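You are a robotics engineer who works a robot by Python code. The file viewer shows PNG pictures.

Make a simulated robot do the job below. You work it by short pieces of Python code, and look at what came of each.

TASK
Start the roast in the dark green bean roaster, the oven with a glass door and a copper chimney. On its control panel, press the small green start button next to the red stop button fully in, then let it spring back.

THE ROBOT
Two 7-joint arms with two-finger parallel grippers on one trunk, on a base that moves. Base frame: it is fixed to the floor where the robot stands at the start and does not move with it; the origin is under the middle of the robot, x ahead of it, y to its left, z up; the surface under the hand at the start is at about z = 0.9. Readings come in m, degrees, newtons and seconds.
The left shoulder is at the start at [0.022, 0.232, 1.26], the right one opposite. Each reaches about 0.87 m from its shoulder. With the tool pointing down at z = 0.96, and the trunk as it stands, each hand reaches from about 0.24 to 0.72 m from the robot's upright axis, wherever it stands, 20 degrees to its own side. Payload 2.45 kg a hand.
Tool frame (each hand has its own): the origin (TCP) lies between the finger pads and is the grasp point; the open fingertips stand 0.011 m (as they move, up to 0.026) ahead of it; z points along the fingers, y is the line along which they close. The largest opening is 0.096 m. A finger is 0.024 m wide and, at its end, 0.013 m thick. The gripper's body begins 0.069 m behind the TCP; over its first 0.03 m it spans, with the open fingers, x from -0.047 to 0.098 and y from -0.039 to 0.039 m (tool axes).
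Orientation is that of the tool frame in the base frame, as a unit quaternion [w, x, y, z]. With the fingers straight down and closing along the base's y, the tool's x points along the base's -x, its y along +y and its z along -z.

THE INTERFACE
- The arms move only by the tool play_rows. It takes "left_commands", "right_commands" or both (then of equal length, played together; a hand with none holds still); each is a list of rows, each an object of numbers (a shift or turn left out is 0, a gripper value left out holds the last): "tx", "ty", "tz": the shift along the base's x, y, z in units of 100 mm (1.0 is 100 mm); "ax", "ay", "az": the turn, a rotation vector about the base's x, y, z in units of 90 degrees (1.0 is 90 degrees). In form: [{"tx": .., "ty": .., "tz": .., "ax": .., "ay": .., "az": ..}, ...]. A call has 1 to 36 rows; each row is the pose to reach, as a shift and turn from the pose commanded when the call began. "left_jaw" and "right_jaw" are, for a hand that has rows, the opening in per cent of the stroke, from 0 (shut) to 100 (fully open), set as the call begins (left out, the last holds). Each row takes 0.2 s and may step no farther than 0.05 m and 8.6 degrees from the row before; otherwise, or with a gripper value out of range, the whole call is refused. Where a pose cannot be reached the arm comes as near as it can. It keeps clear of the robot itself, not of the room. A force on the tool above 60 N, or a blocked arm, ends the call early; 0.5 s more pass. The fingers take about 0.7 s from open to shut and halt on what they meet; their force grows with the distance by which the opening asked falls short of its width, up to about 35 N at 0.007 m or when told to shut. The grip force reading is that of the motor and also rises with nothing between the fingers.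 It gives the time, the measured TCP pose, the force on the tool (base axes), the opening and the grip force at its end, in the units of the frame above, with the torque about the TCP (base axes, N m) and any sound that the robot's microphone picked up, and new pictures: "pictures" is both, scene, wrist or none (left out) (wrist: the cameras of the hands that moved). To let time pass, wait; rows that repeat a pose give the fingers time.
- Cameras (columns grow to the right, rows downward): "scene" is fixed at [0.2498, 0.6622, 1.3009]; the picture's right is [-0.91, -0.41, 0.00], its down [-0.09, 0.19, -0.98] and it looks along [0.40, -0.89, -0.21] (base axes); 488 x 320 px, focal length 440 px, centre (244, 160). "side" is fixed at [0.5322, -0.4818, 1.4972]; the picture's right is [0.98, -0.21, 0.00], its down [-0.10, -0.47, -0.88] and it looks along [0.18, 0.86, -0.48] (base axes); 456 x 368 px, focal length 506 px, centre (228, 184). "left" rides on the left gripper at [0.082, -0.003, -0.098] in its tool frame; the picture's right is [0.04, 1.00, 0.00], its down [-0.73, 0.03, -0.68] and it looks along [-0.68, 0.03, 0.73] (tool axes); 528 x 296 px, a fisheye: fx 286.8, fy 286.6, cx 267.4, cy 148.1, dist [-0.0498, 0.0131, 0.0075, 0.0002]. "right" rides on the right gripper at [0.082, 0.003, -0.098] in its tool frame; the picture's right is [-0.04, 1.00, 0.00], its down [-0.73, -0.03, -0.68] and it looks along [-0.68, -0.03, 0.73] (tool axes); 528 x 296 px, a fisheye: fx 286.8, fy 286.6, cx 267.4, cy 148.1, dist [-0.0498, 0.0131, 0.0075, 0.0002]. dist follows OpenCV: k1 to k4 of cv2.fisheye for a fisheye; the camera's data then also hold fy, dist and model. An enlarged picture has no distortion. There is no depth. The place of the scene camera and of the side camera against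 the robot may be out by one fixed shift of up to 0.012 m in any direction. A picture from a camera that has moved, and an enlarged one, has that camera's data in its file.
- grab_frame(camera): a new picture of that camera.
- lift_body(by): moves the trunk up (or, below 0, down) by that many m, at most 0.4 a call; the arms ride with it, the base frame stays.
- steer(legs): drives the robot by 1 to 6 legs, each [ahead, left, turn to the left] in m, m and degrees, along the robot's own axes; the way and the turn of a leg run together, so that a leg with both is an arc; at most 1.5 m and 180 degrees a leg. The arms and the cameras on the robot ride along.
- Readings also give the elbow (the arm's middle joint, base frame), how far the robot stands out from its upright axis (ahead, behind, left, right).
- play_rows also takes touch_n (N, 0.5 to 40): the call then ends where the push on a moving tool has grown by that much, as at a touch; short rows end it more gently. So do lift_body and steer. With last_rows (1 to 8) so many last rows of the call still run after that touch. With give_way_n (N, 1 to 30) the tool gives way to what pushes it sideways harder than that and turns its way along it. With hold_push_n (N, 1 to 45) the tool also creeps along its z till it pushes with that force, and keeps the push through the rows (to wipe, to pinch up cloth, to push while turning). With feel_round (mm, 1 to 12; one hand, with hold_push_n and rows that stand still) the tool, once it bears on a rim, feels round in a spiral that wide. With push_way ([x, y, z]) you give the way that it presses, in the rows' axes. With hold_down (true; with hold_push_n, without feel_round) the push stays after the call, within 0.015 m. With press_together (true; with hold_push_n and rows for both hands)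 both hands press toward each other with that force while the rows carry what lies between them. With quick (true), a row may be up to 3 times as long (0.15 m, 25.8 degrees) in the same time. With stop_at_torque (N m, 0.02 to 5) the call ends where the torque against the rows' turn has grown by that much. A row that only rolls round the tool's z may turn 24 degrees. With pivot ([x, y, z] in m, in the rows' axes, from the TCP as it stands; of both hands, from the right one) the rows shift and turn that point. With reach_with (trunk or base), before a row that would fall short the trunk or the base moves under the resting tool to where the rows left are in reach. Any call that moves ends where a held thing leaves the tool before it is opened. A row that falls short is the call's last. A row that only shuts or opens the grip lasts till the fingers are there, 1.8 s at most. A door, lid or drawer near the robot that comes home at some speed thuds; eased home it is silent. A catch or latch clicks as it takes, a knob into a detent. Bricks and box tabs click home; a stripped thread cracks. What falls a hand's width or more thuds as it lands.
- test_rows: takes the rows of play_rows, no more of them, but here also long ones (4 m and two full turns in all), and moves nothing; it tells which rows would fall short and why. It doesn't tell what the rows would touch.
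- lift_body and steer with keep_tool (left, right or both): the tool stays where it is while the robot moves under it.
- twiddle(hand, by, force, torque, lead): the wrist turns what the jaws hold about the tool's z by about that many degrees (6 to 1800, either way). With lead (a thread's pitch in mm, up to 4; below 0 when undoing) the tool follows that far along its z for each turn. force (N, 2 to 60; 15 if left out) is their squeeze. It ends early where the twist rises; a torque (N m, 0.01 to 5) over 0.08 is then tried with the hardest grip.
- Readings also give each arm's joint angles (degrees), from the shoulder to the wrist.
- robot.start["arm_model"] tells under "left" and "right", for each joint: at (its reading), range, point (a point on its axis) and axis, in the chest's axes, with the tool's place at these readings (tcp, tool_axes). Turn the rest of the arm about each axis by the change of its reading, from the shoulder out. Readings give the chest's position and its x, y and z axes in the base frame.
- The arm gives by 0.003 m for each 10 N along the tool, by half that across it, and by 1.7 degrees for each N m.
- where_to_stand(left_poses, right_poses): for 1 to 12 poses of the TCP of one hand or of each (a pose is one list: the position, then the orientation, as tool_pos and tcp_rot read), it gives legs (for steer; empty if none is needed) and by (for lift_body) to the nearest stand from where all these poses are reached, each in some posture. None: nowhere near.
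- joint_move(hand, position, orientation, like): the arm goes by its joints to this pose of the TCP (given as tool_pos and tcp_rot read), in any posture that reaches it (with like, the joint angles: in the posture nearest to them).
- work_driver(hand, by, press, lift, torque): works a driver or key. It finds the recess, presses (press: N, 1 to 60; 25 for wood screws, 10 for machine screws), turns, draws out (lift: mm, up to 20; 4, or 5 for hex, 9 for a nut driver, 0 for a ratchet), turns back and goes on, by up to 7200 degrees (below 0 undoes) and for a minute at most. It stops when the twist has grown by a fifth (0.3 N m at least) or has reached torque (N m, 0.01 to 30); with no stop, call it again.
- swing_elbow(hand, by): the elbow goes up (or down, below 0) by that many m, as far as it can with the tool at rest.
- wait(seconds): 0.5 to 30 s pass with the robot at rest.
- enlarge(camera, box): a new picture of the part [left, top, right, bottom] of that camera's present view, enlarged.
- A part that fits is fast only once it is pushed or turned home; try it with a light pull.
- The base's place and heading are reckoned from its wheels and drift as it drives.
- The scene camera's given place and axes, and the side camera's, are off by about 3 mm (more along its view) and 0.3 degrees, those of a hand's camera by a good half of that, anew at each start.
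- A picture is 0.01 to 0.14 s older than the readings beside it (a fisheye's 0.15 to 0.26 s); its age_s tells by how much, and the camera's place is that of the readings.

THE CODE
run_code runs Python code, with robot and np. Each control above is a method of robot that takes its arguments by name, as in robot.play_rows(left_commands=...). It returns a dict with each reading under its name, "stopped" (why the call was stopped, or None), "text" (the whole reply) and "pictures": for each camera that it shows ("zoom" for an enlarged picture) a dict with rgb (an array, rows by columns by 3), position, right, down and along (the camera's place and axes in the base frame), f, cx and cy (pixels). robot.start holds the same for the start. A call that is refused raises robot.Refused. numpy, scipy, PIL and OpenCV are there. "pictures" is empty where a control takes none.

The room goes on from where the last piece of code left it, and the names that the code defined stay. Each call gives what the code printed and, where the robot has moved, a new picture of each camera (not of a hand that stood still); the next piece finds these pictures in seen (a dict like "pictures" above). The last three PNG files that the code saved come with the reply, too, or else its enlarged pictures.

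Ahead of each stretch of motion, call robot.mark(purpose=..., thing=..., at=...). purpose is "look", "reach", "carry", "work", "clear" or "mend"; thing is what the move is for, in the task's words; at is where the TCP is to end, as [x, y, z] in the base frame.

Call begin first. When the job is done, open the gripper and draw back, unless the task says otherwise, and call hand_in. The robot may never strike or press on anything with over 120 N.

Request:
begin()

```text
The code runs in /workdir/runs/start0.
time_s: 0.0
left_tool_pos: [0.5581, 0.2872, 1.1901]
left_tcp_rot: [0.0, -0.001, 1.0, -0.001]
left_force: [0.6, -0.1, -0.7]
left_wrist_torque: [0.03, 0.0, -0.03]
left_finger_gap: 0.0961
left_finger_force: 0.2
left_joint angles: [109.0, 42.8, -95.7, 78.4, -78.3, 99.2, -144.1]
left_elbow: [0.2838, 0.4432, 1.3435]
right_tool_pos: [0.5117, -0.1066, 1.2173]
right_tcp_rot: [-0.001, 0.0, 1.0, -0.001]
right_force: [-0.3, 0.9, -0.1]
right_wrist_torque: [0.0, 0.01, 0.01]
right_finger_gap: 0.096
right_finger_force: 0.0
right_joint angles: [100.1, 26.0, -75.5, 85.7, -82.7, 109.0, -118.1]
right_elbow: [0.339, -0.3591, 1.3207]
trunk travel left (down, up): [-0.427, 0.14]
robot x, y, heading: [0.0002, 0.0, -0.0]
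stands out: [0.61, 0.313, 0.516, 0.431]
chest position: [0.009, 0.0012, 1.2572]
chest axes: [[0.9999, 0.0, -0.0159], [0.0, 1.0, -0.001], [0.0159, 0.001, 0.9999]]
at 0 s; pictures: scene, right, left, side
```

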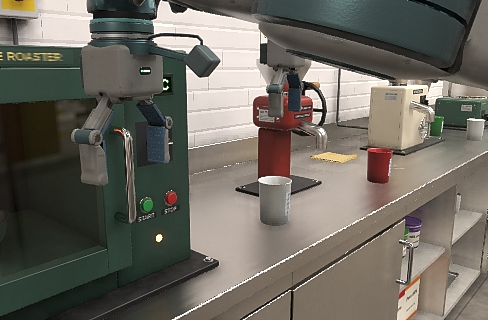

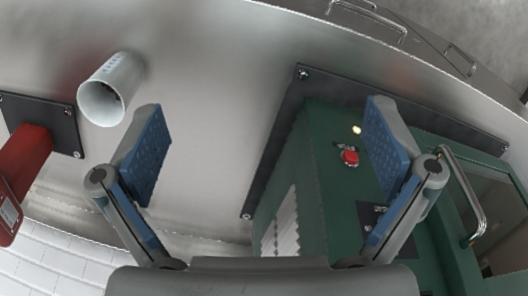

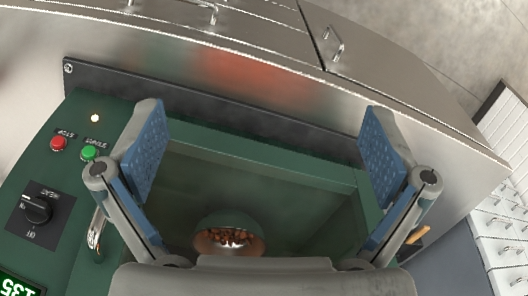

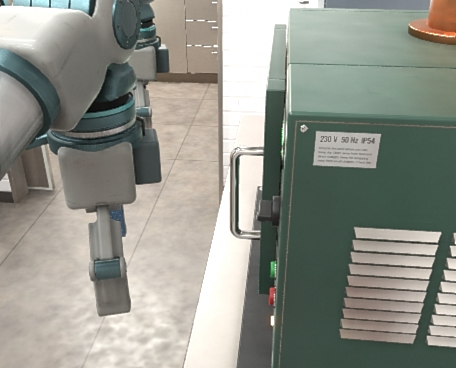

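```python
import numpy as np
from PIL import Image
P=robot.start['pictures']
for k,v in P.items():
    print(k,{a:(b if a!='rgb' else b.shape) for a,b in v.items()})
Z={}
for n,c,b in [('sc','scene',[120,170,200,250]),('sd','side',[240,240,320,340]),('l','left',[30,100,130,190])]:
    r=robot.enlarge(camera=c,box=b)
    z=r['pictures']['zoom'];Z[n]=z
    print(n,{a:(b if a!='rgb' else b.shape) for a,b in z.items()})
    Image.fromarray(z['rgb']).save(n+'.png')
print(robot.start['arm_model'])
```

```text
scene {'position': array([0.2498, 0.6622, 1.3009]), 'right': array([-0.9138, -0.4062,  0.    ]), 'down': array([-0.0865,  0.1946, -0.9771]), 'along': array([ 0.3969, -0.8928, -0.213 ]), 'f': 439.6, 'cx': 244.0, 'cy': 160.0, 'age_s': 0.098, 'rgb': (320, 488, 3)}
right {'position': array([ 0.428 , -0.1016,  1.3165]), 'right': array([3.950e-02, 9.992e-01, 7.000e-04]), 'down': array([ 0.7344, -0.0295,  0.6781]), 'along': array([ 0.6776, -0.0262, -0.7349]), 'f': 286.8, 'cx': 267.4, 'cy': 148.1, 'fy': 286.6, 'dist': array([-0.0498,  0.0131,  0.0075,  0.0002]), 'model': 'fisheye', 'age_s': 0.165, 'rgb': (296, 528, 3)}
left {'position': array([0.477 , 0.2853, 1.2888]), 'right': array([-0.0421,  0.9991, -0.0015]), 'down': array([0.7334, 0.0319, 0.6791]), 'along': array([ 0.6786,  0.0275, -0.7341]), 'f': 286.8, 'cx': 267.4, 'cy': 148.1, 'fy': 286.6, 'dist': array([-0.0498,  0.0131,  0.0075,  0.0002]), 'model': 'fisheye', 'age_s': 0.208, 'rgb': (296, 528, 3)}
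side {'position': array([ 0.5322, -0.4818,  1.4972]), 'right': array([ 0.9786, -0.2059,  0.    ]), 'down': array([-0.0994, -0.4725, -0.8757]), 'along': array([ 0.1803,  0.8569, -0.4829]), 'f': 505.5, 'cx': 228.0, 'cy': 184.0, 'age_s': 0.07, 'rgb': (368, 456, 3)}
sc {'position': array([0.2498, 0.6622, 1.3009]), 'right': array([-0.9138, -0.4062,  0.    ]), 'down': array([-0.0865,  0.1946, -0.9771]), 'along': array([ 0.3969, -0.8928, -0.213 ]), 'f': 1758.4, 'cx': 580.0, 'cy': -40.0, 'age_s': 0.098, 'rgb': (320, 488, 3)}
sd {'position': array([ 0.5322, -0.4818,  1.4972]), 'right': array([ 0.9786, -0.2059,  0.    ]), 'down': array([-0.0994, -0.4725, -0.8757]), 'along': array([ 0.1803,  0.8569, -0.4829]), 'f': 1860.4, 'cx': 36.6, 'cy': -206.1, 'age_s': 0.07, 'rgb': (368, 456, 3)}
l {'position': array([0.477 , 0.2853, 1.2888]), 'right': array([-0.0421,  0.9991, -0.0015]), 'down': array([0.7334, 0.0319, 0.6791]), 'along': array([ 0.6786,  0.0275, -0.7341]), 'f': 837.7, 'cx': 968.7, 'cy': 276.7, 'age_s': 0.208, 'rgb': (528, 528, 3)}
{'left': {'at': [109.03, 42.82, -95.72, 78.39, -78.27, 99.18, -144.07], 'range': [[-66.0, 170.0], [-23.0, 147.0], [-147.0, 147.0], [2.0, 144.0], [-164.0, 164.0], [-115.0, 115.0], [-172.0, 172.0]], 'point': [[0.0143, 0.1602, 0.0014], [0.0143, 0.2311, 0.0015], [0.0855, 0.3011, 0.0265], [0.2723, 0.4421, 0.0887], [0.3696, 0.4082, 0.1129], [0.5413, 0.2836, 0.1506], [0.5424, 0.2837, 0.0956]], 'axis': [[0.0, -1.0, -0.001], [-0.3303, -0.0009, 0.9439], [-0.6924, -0.6794, -0.2429], [0.2647, 0.0741, -0.9615], [-0.7969, 0.5783, -0.1748], [0.5855, 0.8106, 0.0122], [-0.0197, -0.0008, 0.9998]], 'slides': [False, False, False, False, False, False, False], 'tcp': [0.5453, 0.2838, -0.056], 'tool_axes': [[-0.9998, -0.0014, -0.0197], [-0.0014, 1.0, 0.0008], [0.0197, 0.0008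, -0.9998]]}, 'right': {'at': [100.08, 26.04, -75.54, 85.7, -82.7, 108.95, -118.07], 'range': [[-66.0, 170.0], [-23.0, 147.0], [-147.0, 147.0], [2.0, 144.0], [-164.0, 164.0], [-115.0, 115.0], [-172.0, 172.0]], 'point': [[0.0143, -0.1627, 0.0011], [0.0143, -0.2336, 0.001], [0.1053, -0.2788, 0.0176], [0.329, -0.3579, 0.066], [0.3994, -0.2886, 0.104], [0.4939, -0.1089, 0.1759], [0.4949, -0.1088, 0.121]], 'axis': [[0.0, -1.0, -0.001], [0.1794, 0.001, -0.9838], [0.8839, -0.4391, 0.1608], [-0.2816, -0.2253, 0.9327], [0.4386, 0.8344, 0.334], [-0.8823, 0.4704, -0.0165], [0.0192, 0.0009, -0.9998]], 'slides': [False, False, False, False, False, False, False], 'tcp': [0.4978, -0.1087, -0.0306], 'tool_axes': [[-0.9998, -0.0002, -0.0192], [-0.0002, 1.0, 0.0009], [0.0192, 0.0009, -0.9998]]}}
at 0 s; pictures: sc.png, sd.png, l.png
```

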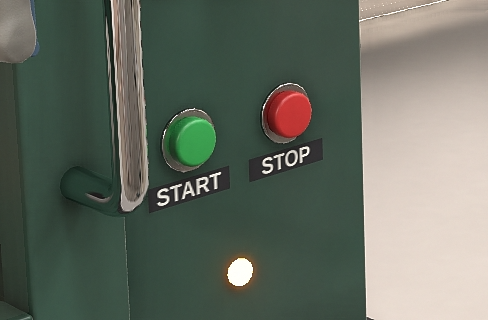

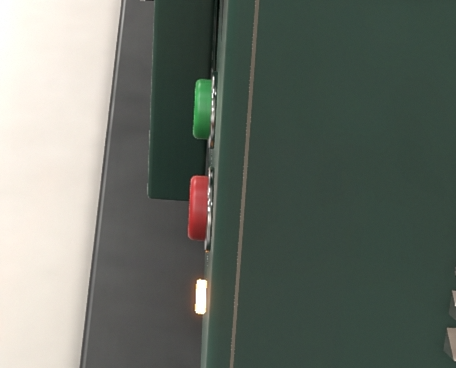

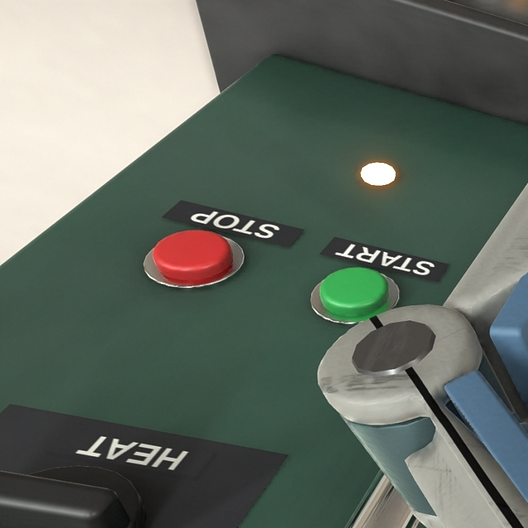

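```python
for n,c,b in [('r','right',[310,100,400,190]),('sc2','scene',[0,40,240,300]),('sd2','side',[200,120,340,340])]:
    r=robot.enlarge(camera=c,box=b)
    z=r['pictures']['zoom'];Z[n]=z
    print(n,{a:(b if a!='rgb' else b.shape) for a,b in z.items()})
    Image.fromarray(z['rgb']).save(n+'.png')
import cv2
def ray(c,u,v):
    if c.get('model')=='fisheye':
        K=np.array([[c['f'],0,c['cx']],[0,c['fy'],c['cy']],[0,0,1]])
        x,y=cv2.fisheye.undistortPoints(np.array([[[u,v]]],float),K,np.array(c['dist'],float))[0,0]
    else:
        x,y=(u-c['cx'])/c['f'],(v-c['cy'])/c['f']
    d=x*np.array(c['right'])+y*np.array(c['down'])+np.array(c['along'])
    return np.array(c['position']),d/np.linalg.norm(d)
def tri(rs):
    A=np.zeros((3,3));b=np.zeros(3)
    for o,d in rs:
        M=np.eye(3)-np.outer(d,d);A+=M;b+=M@o
    p=np.linalg.solve(A,b)
    return p,[round(float(np.linalg.norm(np.cross(p-o,d))),4) for o,d in rs]
print('green',tri([ray(Z['sc'],194,141),ray(Z['sd'],195,109),ray(Z['l'],354,288)]))
print('red',tri([ray(Z['sc'],292,114),ray(Z['sd'],190,208),ray(Z['l'],191,251)]))
print('lamp',tri([ray(Z['sc'],240,271),ray(Z['sd'],197,297),ray(Z['l'],378,173)]))
```

```text
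r {'position': array([ 0.428 , -0.1016,  1.3165]), 'right': array([3.950e-02, 9.992e-01, 7.000e-04]), 'down': array([ 0.7344, -0.0295,  0.6781]), 'along': array([ 0.6776, -0.0262, -0.7349]), 'f': 1463.2, 'cx': -219.2, 'cy': 281.9, 'age_s': 0.165, 'rgb': (528, 528, 3)}
sc2 {'position': array([0.2498, 0.6622, 1.3009]), 'right': array([-0.9138, -0.4062,  0.    ]), 'down': array([-0.0865,  0.1946, -0.9771]), 'along': array([ 0.3969, -0.8928, -0.213 ]), 'f': 541.0, 'cx': 300.3, 'cy': 147.7, 'age_s': 0.098, 'rgb': (320, 488, 3)}
sd2 {'position': array([ 0.5322, -0.4818,  1.4972]), 'right': array([ 0.9786, -0.2059,  0.    ]), 'down': array([-0.0994, -0.4725, -0.8757]), 'along': array([ 0.1803,  0.8569, -0.4829]), 'f': 845.6, 'cx': 157.7, 'cy': 107.1, 'age_s': 0.07, 'rgb': (368, 456, 3)}
green (array([0.70779913, 0.05436517, 1.05467456]), [0.0028, 0.003, 0.0034])
red (array([0.69114557, 0.00175414, 1.05422814]), [0.0029, 0.0032, 0.0037])
lamp (array([0.70469711, 0.02856642, 0.98432277]), [0.0028, 0.0034, 0.0038])
at 0 s; pictures: r.png, sc2.png, sd2.png
```

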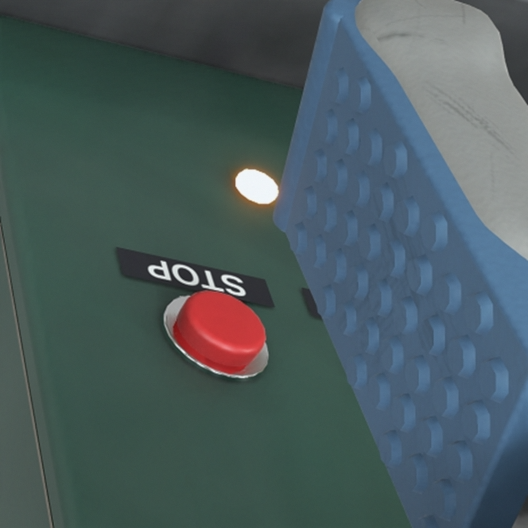

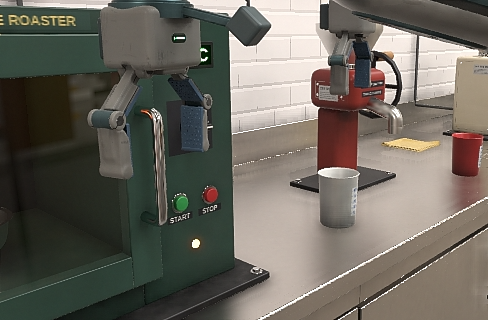

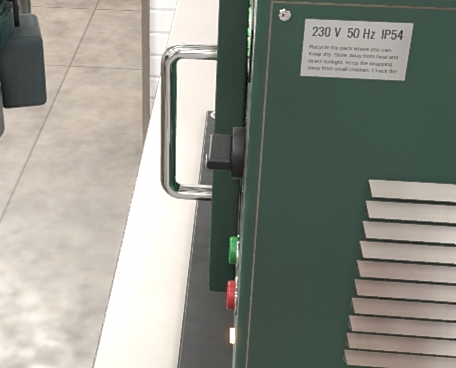

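```python
print('red LR',tri([ray(Z['r'],223,324),ray(Z['l'],191,251)]))
print('lamp LR',tri([ray(Z['r'],257,186),ray(Z['l'],378,173)]))
print('red all',tri([ray(Z['r'],223,324),ray(Z['l'],191,251),ray(Z['sc'],292,114),ray(Z['sd'],190,208)]))
print('handle bottom',tri([ray(Z['sc2'],163,221),ray(Z['sd2'],168,190)]))
print('handle top',tri([ray(Z['sc2'],157,112),ray(Z['sd2'],168,53)]))
print('plate screw',tri([ray(Z['sc2'],256,270),ray(P['left'],68,68),ray(P['right'],303,73)]))
def onz(c,u,v,z):
    o,d=ray(c,u,v);return o+d*(z-o[2])/d[2]
for uv in [(63,57),(150,78),(250,107),(355,138)]: print(onz(P['left'],*uv,0.91))
for uv in [(297,63),(360,83),(450,115),(508,143),(240,218)]: print(onz(P['right'],*uv,0.91))
for n,c,b in [('l2','left',[0,130,160,296]),('sc3','scene',[110,50,210,160]),('r2','right',[330,130,528,296])]:
    r=robot.enlarge(camera=c,box=b)
    z=r['pictures']['zoom'];Z[n]=z
    Image.fromarray(z['rgb']).save(n+'.png')
```

```text
red LR (array([0.69506753, 0.00121489, 1.05003725]), [0.0016, 0.0016])
lamp LR (array([0.70812399, 0.02884515, 0.97975786]), [0.0019, 0.0019])
red all (array([6.91163322e-01, 9.53861480e-04, 1.05363374e+00]), [0.0018, 0.0042, 0.0031, 0.0026])
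handle bottom (array([0.67288282, 0.13722796, 1.06266627]), [0.0014, 0.0014])
handle top (array([0.67227011, 0.13680405, 1.20114399]), [0.0026, 0.0026])
plate screw (array([ 0.64531388, -0.05193234,  0.91689597]), [0.0038, 0.005, 0.0062])
[ 0.62986871 -0.05918735  0.91      ]
[0.6841252  0.10750012 0.91      ]
[0.73870098 0.26786806 0.91      ]
[0.79545245 0.45641731 0.91      ]
[ 0.62394962 -0.06279841  0.91      ]
[0.66035298 0.04510197 0.91      ]
[0.72551935 0.26153252 0.91      ]
[0.80994264 0.51543686 0.91      ]
[ 1.04498676 -0.19629662  0.91      ]
at 0 s; pictures: l2.png, sc3.png, r2.png
```

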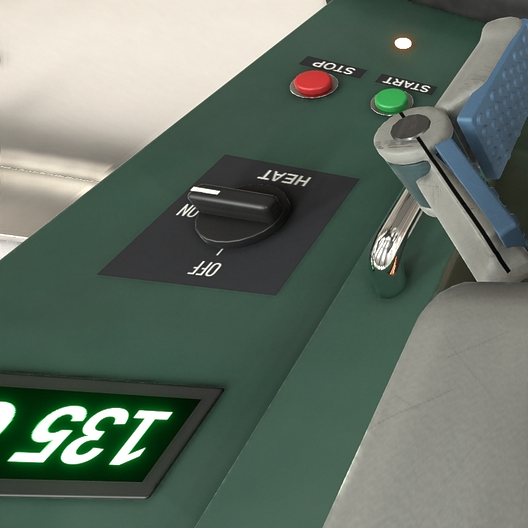

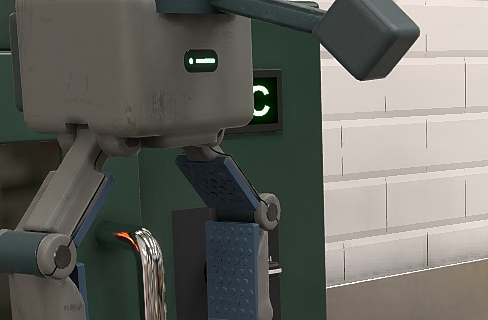

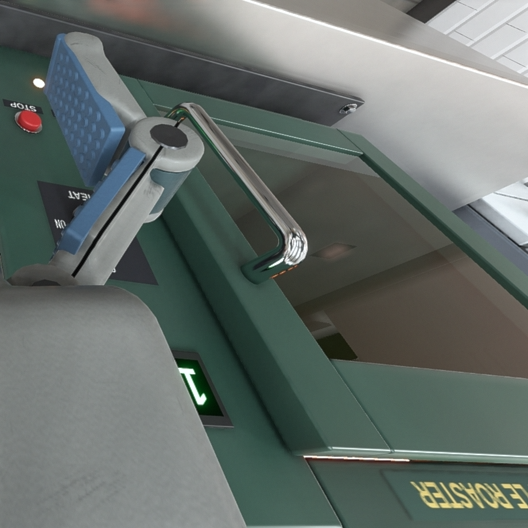

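```python
from scipy.spatial.transform import Rotation as Rot
def q2R(q): return Rot.from_quat([q[1],q[2],q[3],q[0]])
yaw=np.radians(-17.8)
n=np.array([np.cos(yaw),np.sin(yaw),0]);t=np.array([-n[1],n[0],0]);up=np.array([0,0,1.])
B=np.array([0.709,0.054,1.052])
p0=np.array(robot.start['left_tool_pos']);R0=q2R(robot.start['left_tcp_rot'])
def row(dp,rv=(0,0,0)):
    rv=np.array(rv)/(np.pi/2)
    return dict(tx=float(dp[0]*10),ty=float(dp[1]*10),tz=float(dp[2]*10),ax=float(rv[0]),ay=float(rv[1]),az=float(rv[2]))
def plan(tilt,gap=0.04,N=18):
    R1=Rot.from_euler('z',yaw)*Rot.from_euler('y',-(90-tilt),degrees=True)*q2R([0,0,1,0])
    tip=R1.apply([-0.007,0,0.025])
    p1=B-gap*n-tip
    c=p1-0.075*n+0.005*up
    rv=(R1*R0.inv()).as_rotvec()
    rows=[];ps=[]
    for i in range(1,N+1):
        u=i/N;s=u*u*(3-2*u)
        p=(1-s)**2*p0+2*s*(1-s)*c+s*s*p1
        ur=min(1,u/0.9);sr=ur*ur*(3-2*ur)
        rows.append(row(p-p0,rv*sr));ps.append(p)
    return rows,p1,R1,ps,rv
for tilt in (10,20,30):
    rows,p1,R1,ps,rv=plan(tilt)
    print(tilt,p1,robot.test_rows(left_commands=rows+[row(p1+0.05*n-p0,rv)])['text'])
rows,p1,R1,ps,rv=plan(20)
for p in ps: print(np.round([(p-B)@n,(p-B)@t,p[2]],3))
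for uv in [(60,0),(200,37),(330,75)]:
    q=onz(P['left'],*uv,0.90);print('counter edge',(q-B)@n,(q-B)@t)
```

```text
10 [0.64631587 0.07412567 1.04944755] left hand would fall short: row 12, 13, 14, 15, 16, 17, 18, 19 (row 12: joint 5 at its end (1 is at the shoulder); short by 0.009 m and 4.0 degrees; another posture of the arm reaches the last pose; with reach_with the robot looks for a place from which the rows are in reach)
20 [0.64626757 0.07414118 1.05397266] left hand would fall short: row 14, 15, 16, 17, 18, 19 (row 14: joint 5 at its end (1 is at the shoulder); short by 0.007 m and 3.0 degrees; another posture of the arm reaches the last pose; with reach_with the robot looks for a place from which the rows are in reach)
30 [0.64696817 0.07391624 1.05843782] every row is in reach
[-0.214  0.173  1.188]
[-0.21   0.164  1.181]
[-0.204  0.151  1.171]
[-0.196  0.134  1.159]
[-0.187  0.116  1.145]
[-0.176  0.097  1.131]
[-0.165  0.078  1.116]
[-0.153  0.06   1.103]
[-0.141  0.044  1.091]
[-0.128  0.031  1.08 ]
[-0.116  0.02   1.072]
[-0.105  0.012  1.065]
[-0.094  0.006  1.06 ]
[-0.085  0.003  1.057]
[-7.700e-02  1.000e-03  1.055e+00]
[-0.071  0.     1.054]
[-0.067  0.     1.054]
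[-0.066  0.     1.054]
counter edge -0.14078339452439412 -0.1472432689566056
counter edge -0.12543922169480934 0.10610192481103987
counter edge -0.13224754130746671 0.31063484152987186
at 0 s; pictures: scene, side
```

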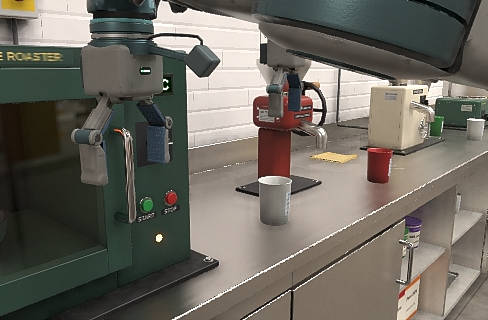

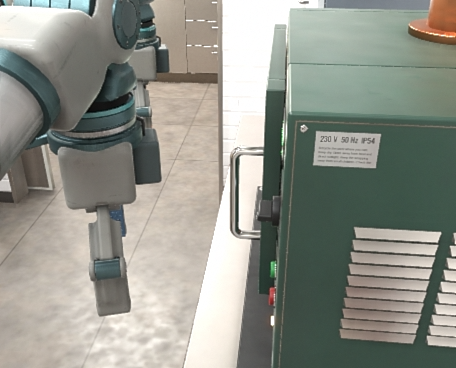

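```python
for tilt in (24,27,30,33):
    rows,p1,R1,ps,rv=plan(tilt)
    print(tilt,p1,robot.test_rows(left_commands=rows+[row(p1+0.05*n-p0,rv),row(p1-0.08*n+0.03*up-p0,rv)])['text'])
for nm,c,b in [('f1','side',[70,240,160,330]),('f2','scene',[60,110,190,200])]:
    r=robot.enlarge(camera=c,box=b)
    z=r['pictures']['zoom'];Z[nm]=z
    Image.fromarray(z['rgb']).save(nm+'.png')
def proj(c,p):
    d=np.array(p)-c['position'];z=d@c['along']
    return np.array([c['cx']+c['f']*(d@c['right'])/z,c['cy']+c['f']*(d@c['down'])/z])
pr=np.array(robot.start['right_tool_pos'])
for s in (-1,1):
    print([proj(Z['f1'],pr+[dx,s*0.055,-0.011]) for dx in (-0.012,0.012)])
    print([proj(Z['f2'],p0+[dx,s*0.048,-0.011]) for dx in (-0.012,0.012)])
```

```text
24 [0.64645863 0.07407984 1.0557736 ] left hand would fall short: row 15, 16, 17, 18, 20 (row 15: joint 5 at its end (1 is at the shoulder); short by 0.003 m and 1.0 degrees; another posture of the arm reaches the last pose; with reach_with the robot looks for a place from which the rows are in reach)
27 [0.64668018 0.0740087  1.05711272] every row is in reach
30 [0.64696817 0.07391624 1.05843782] every row is in reach
33 [0.64732178 0.07380271 1.05974528] every row is in reach
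[array([196.04488715, 310.15614134]), array([318.67597392, 292.58073407])]
[array([370.40445893, 210.98239853]), array([311.14161987, 204.27295178])]
[array([195.5321584 ,  -4.31282613]), array([295.39475126, -15.94355104])]
[array([172.05587878, 284.56234245]), array([105.62485457, 274.98569195])]
at 0 s; pictures: scene, side, f1.png, f2.png
```

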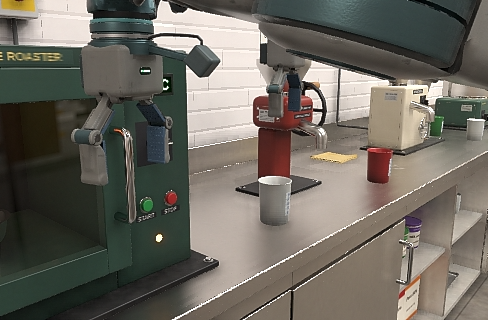

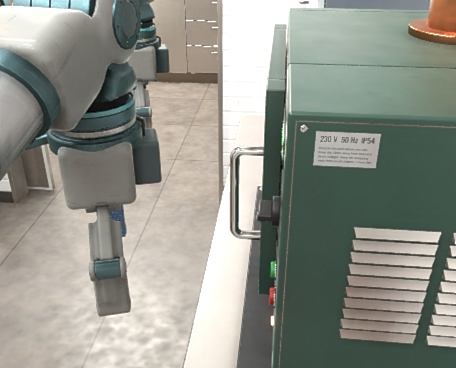

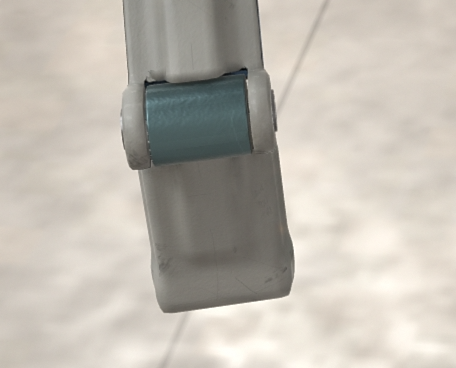

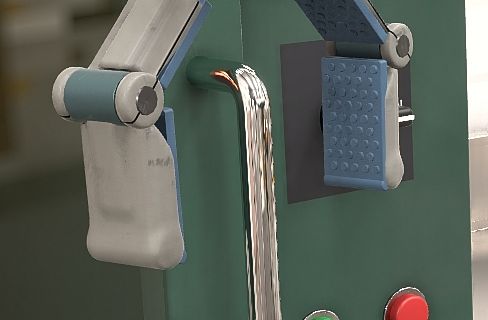

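```python
def plan(tilt,gap=0.035,N=16):
    R1=Rot.from_euler('z',yaw)*Rot.from_euler('y',-(90-tilt),degrees=True)*q2R([0,0,1,0])
    tip=R1.apply([-0.011,0,0.025])
    p1=B-gap*n-tip
    c=p1-0.075*n+0.005*up
    rv=(R1*R0.inv()).as_rotvec()
    rows=[];ps=[]
    for i in range(1,N+1):
        u=i/N;s=u*u*(3-2*u)
        p=(1-s)**2*p0+2*s*(1-s)*c+s*s*p1
        ur=min(1,u/0.95);sr=ur*ur*(3-2*ur)
        rows.append(row(p-p0,rv*sr));ps.append(p)
    return rows,p1,R1,ps,rv
rows,p1,R1,ps,rv=plan(30)
tx=robot.test_rows(left_commands=rows)['text'];print(tx)
if 'every row' in tx:
    robot.mark(purpose='reach',thing='green start button',at=[float(x) for x in p1])
    r=robot.play_rows(left_commands=rows,left_jaw=0,pictures='both')
    print(p1,r['text'])
    last=r
    for nm,c,b in [('a1','side',[200,220,320,330]),('a2','left',[217,70,317,170]),('a3','scene',[110,160,210,250])]:
        z=robot.enlarge(camera=c,box=b)['pictures']['zoom'];Z[nm]=z
        Image.fromarray(z['rgb']).save(nm+'.png')
```

```text
every row is in reach
[0.64982455 0.07299916 1.05497372] time_s: 4.1
left_tool_pos: [0.6481, 0.071, 1.0566]
left_tcp_rot: [0.492, 0.134, 0.857, -0.077]
left_force: [1.0, 0.2, 0.3]
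left_wrist_torque: [-0.03, -0.03, 0.0]
left_finger_gap: 0.0
left_finger_force: 28.1
left_joint angles: [85.7, 33.8, -99.3, 99.7, -155.9, 49.3, -101.8]
left_elbow: [0.3254, 0.4005, 1.2275]
right_tool_pos: [0.5107, -0.1088, 1.2177]
right_tcp_rot: [-0.001, 0.0, 1.0, -0.001]
right_force: [0.4, -1.2, 0.0]
right_wrist_torque: [-0.01, 0.02, 0.0]
right_finger_gap: 0.096
right_finger_force: 0.0
right_joint angles: [100.1, 26.0, -75.5, 85.7, -82.6, 109.1, -118.0]
right_elbow: [0.3357, -0.3574, 1.3213]
left joints allow a turn about the tool's z of: [110.0, -320.0]
trunk travel left (down, up): [-0.427, 0.14]
robot x, y, heading: [0.0002, 0.0, -0.0]
stands out: [0.677, 0.313, 0.469, 0.432]
chest position: [0.0087, -0.0005, 1.2579]
chest axes: [[0.9999, 0.0, -0.016], [0.0, 1.0, -0.0002], [0.016, 0.0002, 0.9999]]
at 4 s; pictures: scene, left, side, a1.png, a2.png, a3.png
```

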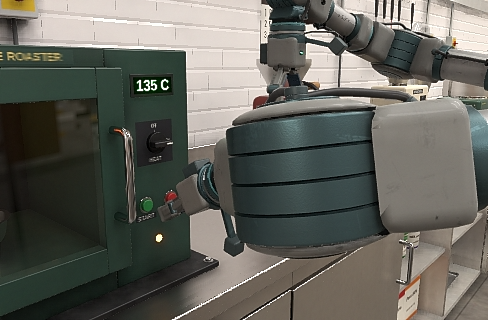

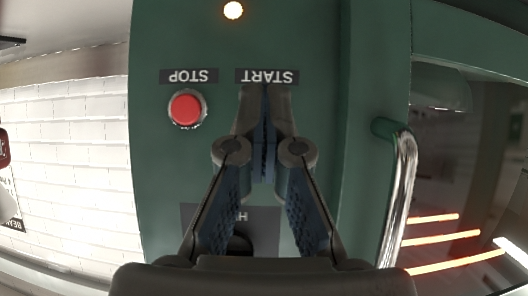

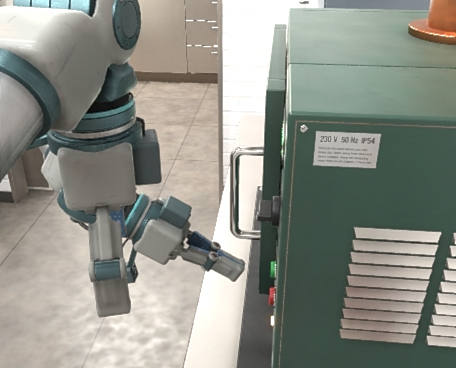

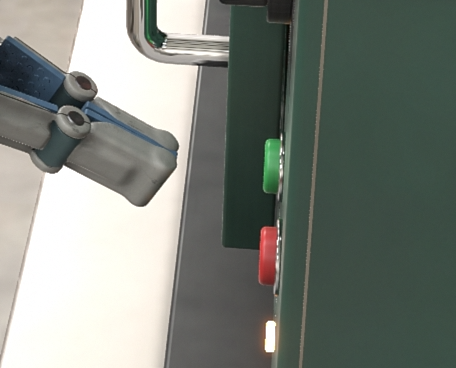

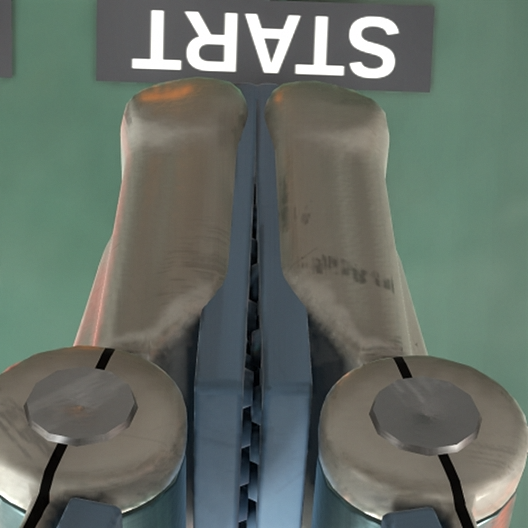

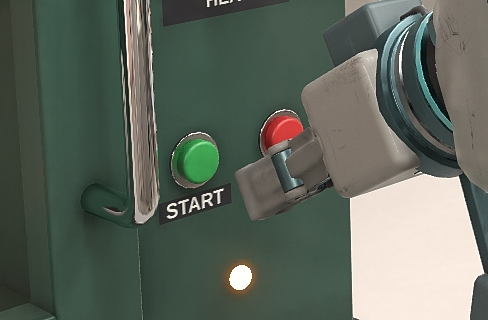

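```python
tipE,res=tri([ray(Z['a1'],178,153),ray(Z['a3'],241,167)])
g,res2=tri([ray(Z['a1'],265,166),ray(Z['a3'],201,160)])
print(tipE,res,g,res2)
d=g-tipE;print('button - tip (n,t,z)',d@n,d@t,d[2])
pc=np.array(last['left_tool_pos']);Rc=q2R(last['left_tcp_rot'])
print('tip in tool',Rc.inv().apply(tipE-pc))
z=robot.enlarge(camera='left',box=[155,0,315,140])['pictures']['zoom'];Z['b']=z
Image.fromarray(z['rgb']).save('b.png')
L=seen['left']
red,rr=tri([ray(L,184,109),ray(Z['r'],223,324),ray(Z['l'],191,251)]);print('red',red,rr)
lamp,rr=tri([ray(L,233,10),ray(Z['r'],257,186),ray(Z['l'],378,173)]);print('lamp',lamp,rr)
lab,rr=tri([ray(L,267,76),ray(Z['l'],384,260)]);print('label',lab,rr)
for nm,p in [('red',red),('lamp',lamp),('label',lab),('tip',pc+Rc.apply([-0.011,0,0.025]))]:
    print(nm,np.round([(p-B)@n,(p-B)@t,p[2]],4))
```

```text
[0.67302388 0.06291149 1.05984763] [0.0028, 0.0028] [0.70646341 0.05087488 1.05594198] [0.0018, 0.0018]
button - tip (n,t,z) 0.03551828856348523 -0.0012381011515641587 -0.0039056498796745664
tip in tool [-1.60166039e-02 -9.28528361e-05  2.09912073e-02]
red [6.93636057e-01 4.41634736e-04 1.05119135e+00] [0.002, 0.0015, 0.0026]
lamp [0.70710373 0.0281094  0.98102388] [0.0017, 0.002, 0.0024]
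label [0.71973237 0.04969582 1.02767264] [0.0008, 0.0008]
red [ 0.0017 -0.0557  1.0512]
lamp [ 0.0061 -0.0252  0.981 ]
label [ 1.1500e-02 -8.0000e-04  1.0277e+00]
tip [-0.036  -0.0024  1.0535]
at 4 s; pictures: b.png
```

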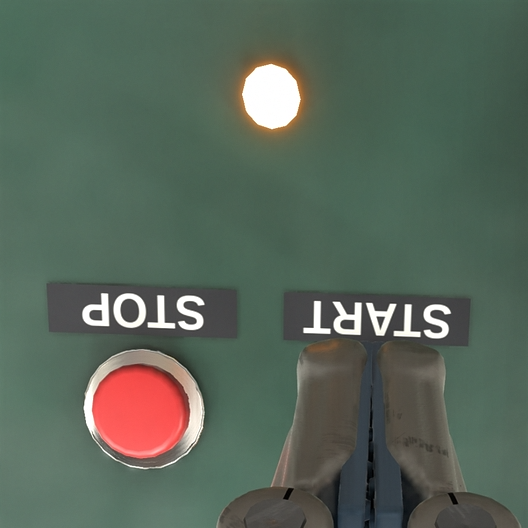

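```python
ds=[0.003,0.008,0.013,0.018,0.023,0.027,0.0305,0.033]+list(np.arange(0.035,0.0501,0.0015))
rows=[row(n*d-up*0.001*min(1,d/0.025)) for d in ds]
robot.mark(purpose='work',thing='green start button',at=[float(x) for x in pc+n*0.042-up*0.001])
r=robot.play_rows(left_commands=rows,touch_n=14,pictures='both')
print(r['text'])
pp=np.array(r['left_tool_pos']);print('moved',(pp-pc)@n,(pp-pc)@t,(pp-pc)[2],'force',np.array(r['left_force'])@n)
last=r
for nm,c,b in [('p1','side',[240,240,320,340]),('p2','scene',[110,60,210,260]),('p3','left',[155,0,355,180])]:
    z=robot.enlarge(camera=c,box=b)['pictures']['zoom'];Z[nm]=z
    Image.fromarray(z['rgb']).save(nm+'.png')
```

```text
time_s: 8.1
left_tool_pos: [0.6856, 0.0585, 1.0554]
left_tcp_rot: [0.492, 0.134, 0.857, -0.076]
left_force: [-5.2, 2.5, 0.8]
left_wrist_torque: [-0.03, -0.04, 0.01]
left_finger_gap: 0.0
left_finger_force: 28.9
left_joint angles: [85.8, 28.6, -99.3, 89.4, -152.9, 44.7, -105.0]
left_elbow: [0.3374, 0.3737, 1.2277]
right_tool_pos: [0.5102, -0.1064, 1.2171]
right_tcp_rot: [-0.001, 0.0, 1.0, -0.001]
right_force: [-0.5, -0.3, -0.3]
right_wrist_torque: [-0.03, -0.03, 0.02]
right_finger_gap: 0.096
right_finger_force: 0.1
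right_joint angles: [100.1, 26.0, -75.6, 85.5, -82.7, 109.0, -118.2]
right_elbow: [0.3357, -0.3574, 1.3213]
left joints allow a turn about the tool's z of: [120.0, -330.0]
trunk travel left (down, up): [-0.426, 0.14]
robot x, y, heading: [0.0002, -0.0001, -0.0]
stands out: [0.715, 0.313, 0.443, 0.43]
chest position: [0.0076, 0.001, 1.2579]
chest axes: [[0.9999, -0.0001, -0.0149], [0.0001, 1.0, -0.0008], [0.0149, 0.0008, 0.9999]]
heard: click
stopped in row 17 (left hand): the force on the tool changed by as much as was asked; the commanded pose now lies on the row's line, as far along as the tool got
moved 0.039526043539869 -0.00043804347316026986 -0.0012000000000000899 force -5.715311104666885
at 8 s; pictures: scene, left, side, p1.png, p2.png, p3.png
```

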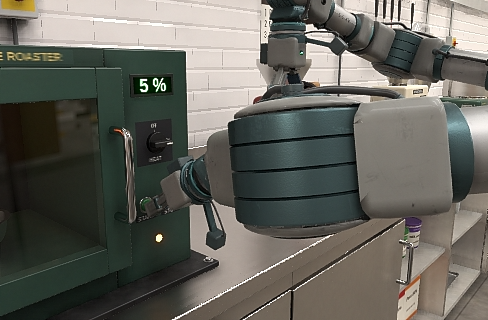

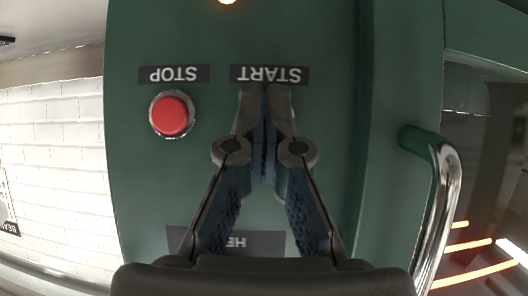

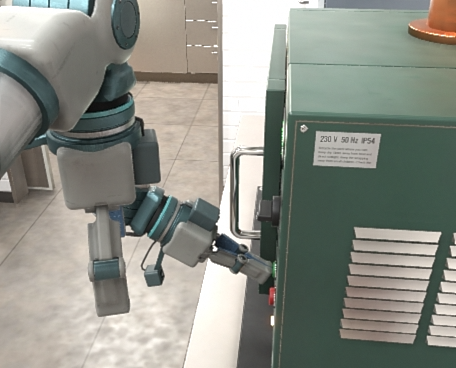

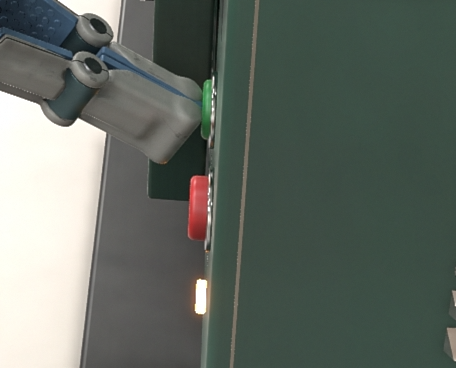

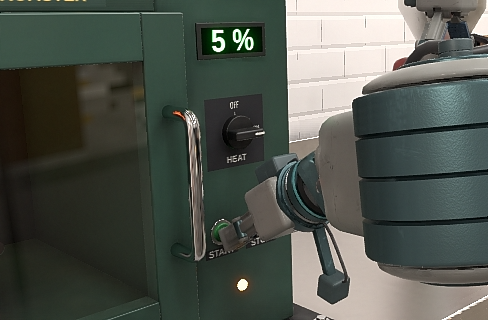

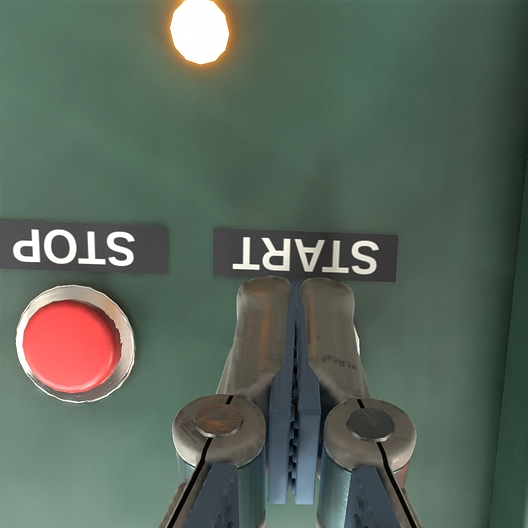

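```python
ds=[0.004,0.014,0.030,0.050,0.072,0.092,0.105]
rows1=[]
for d in ds:
    k=max(0,(d-0.014)/0.091)
    rows1.append(row(-n*d+up*0.02*k*k,t*np.radians(5)*k))
rows2=[row((-n*0.045+up*0.03)*s,t*np.radians(6)*s) for s in (0.2,0.5,0.8,1.0)]
endp=pp-n*0.15+up*0.05
tx=robot.test_rows(left_commands=rows1+[row(endp-pp,t*np.radians(11))])['text'];print(tx)
if 'every row' in tx:
    robot.mark(purpose='clear',thing='green start button',at=[float(x) for x in endp])
    r=robot.play_rows(left_commands=rows1);print(r['text'])
    if r['stopped'] is None:
        r=robot.play_rows(left_commands=rows2,left_jaw=100,pictures='both');print(r['text'])
    for nm,c,b in [('e1','side',[240,240,320,340]),('e2','scene',[60,60,230,260])]:
        z=robot.enlarge(camera=c,box=b)['pictures']['zoom'];Z[nm]=z
        Image.fromarray(z['rgb']).save(nm+'.png')
```

```text
every row is in reach
time_s: 9.8
left_tool_pos: [0.5866, 0.0911, 1.0762]
left_tcp_rot: [0.458, 0.137, 0.875, -0.069]
left_force: [0.0, 0.1, 0.4]
left_wrist_torque: [0.0, 0.01, -0.01]
left_finger_gap: 0.0
left_finger_force: 28.1
left_joint angles: [89.2, 40.7, -99.1, 113.7, -149.4, 57.1, -103.3]
left_elbow: [0.3002, 0.4341, 1.2478]
right_tool_pos: [0.5113, -0.1063, 1.2175]
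right_tcp_rot: [-0.001, 0.0, 1.0, -0.001]
right_force: [0.3, 0.0, -0.3]
right_wrist_torque: [-0.03, -0.02, 0.01]
right_finger_gap: 0.096
right_finger_force: 0.0
right_joint angles: [100.1, 26.0, -75.5, 85.6, -82.7, 109.0, -118.1]
right_elbow: [0.3357, -0.3574, 1.3213]
left joints allow a turn about the tool's z of: [110.0, -330.0]
trunk travel left (down, up): [-0.426, 0.14]
robot x, y, heading: [0.0002, 0.0, -0.0]
stands out: [0.616, 0.313, 0.502, 0.431]
chest position: [0.0078, 0.0011, 1.2584]
chest axes: [[0.9999, -0.0001, -0.0156], [0.0001, 1.0, -0.0005], [0.0156, 0.0005, 0.9999]]
time_s: 11.1
left_tool_pos: [0.5436, 0.1044, 1.1062]
left_tcp_rot: [0.411, 0.142, 0.898, -0.063]
left_force: [0.1, -0.3, 0.3]
left_wrist_torque: [-0.02, 0.03, 0.03]
left_finger_gap: 0.0956
left_finger_force: 0.0
left_joint angles: [95.1, 44.5, -98.1, 121.4, -136.9, 62.9, -107.0]
left_elbow: [0.2877, 0.4497, 1.273]
right_tool_pos: [0.5114, -0.1063, 1.2175]
right_tcp_rot: [-0.001, 0.0, 1.0, -0.001]
right_force: [-1.7, 0.8, 0.8]
right_wrist_torque: [0.0, -0.01, 0.02]
right_finger_gap: 0.096
right_finger_force: 0.1
right_joint angles: [100.1, 26.0, -75.6, 85.5, -82.7, 109.0, -118.2]
right_elbow: [0.3357, -0.3574, 1.3213]
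left joints allow a turn about the tool's z of: [100.0, -330.0]
trunk travel left (down, up): [-0.426, 0.14]
robot x, y, heading: [0.0002, 0.0, -0.0]
stands out: [0.578, 0.313, 0.52, 0.431]
chest position: [0.0078, 0.0011, 1.2584]
chest axes: [[0.9999, 0.0, -0.0156], [0.0, 1.0, -0.0005], [0.0156, 0.0005, 0.9999]]
at 11 s; pictures: scene, left, side, e1.png, e2.png
```

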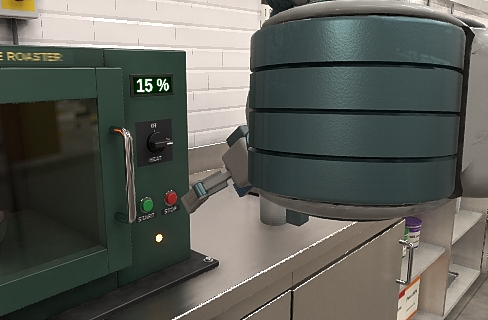

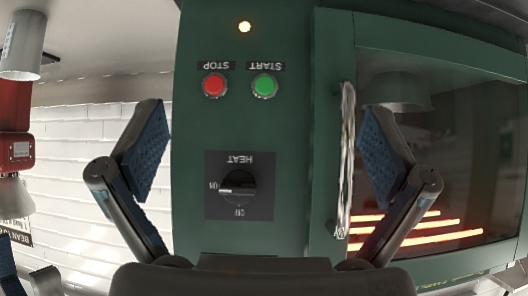

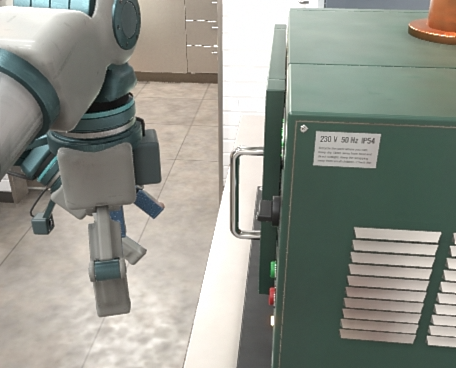

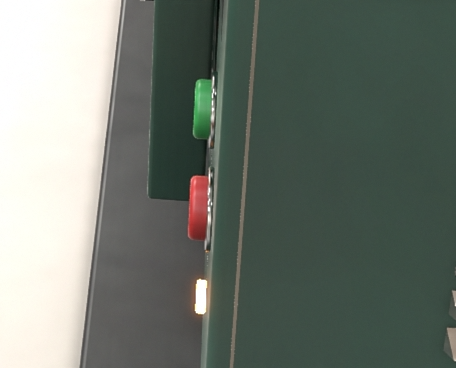

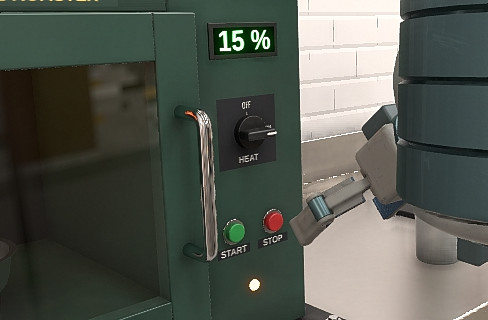

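Request:
hand_in()

```text
Handed in.
```

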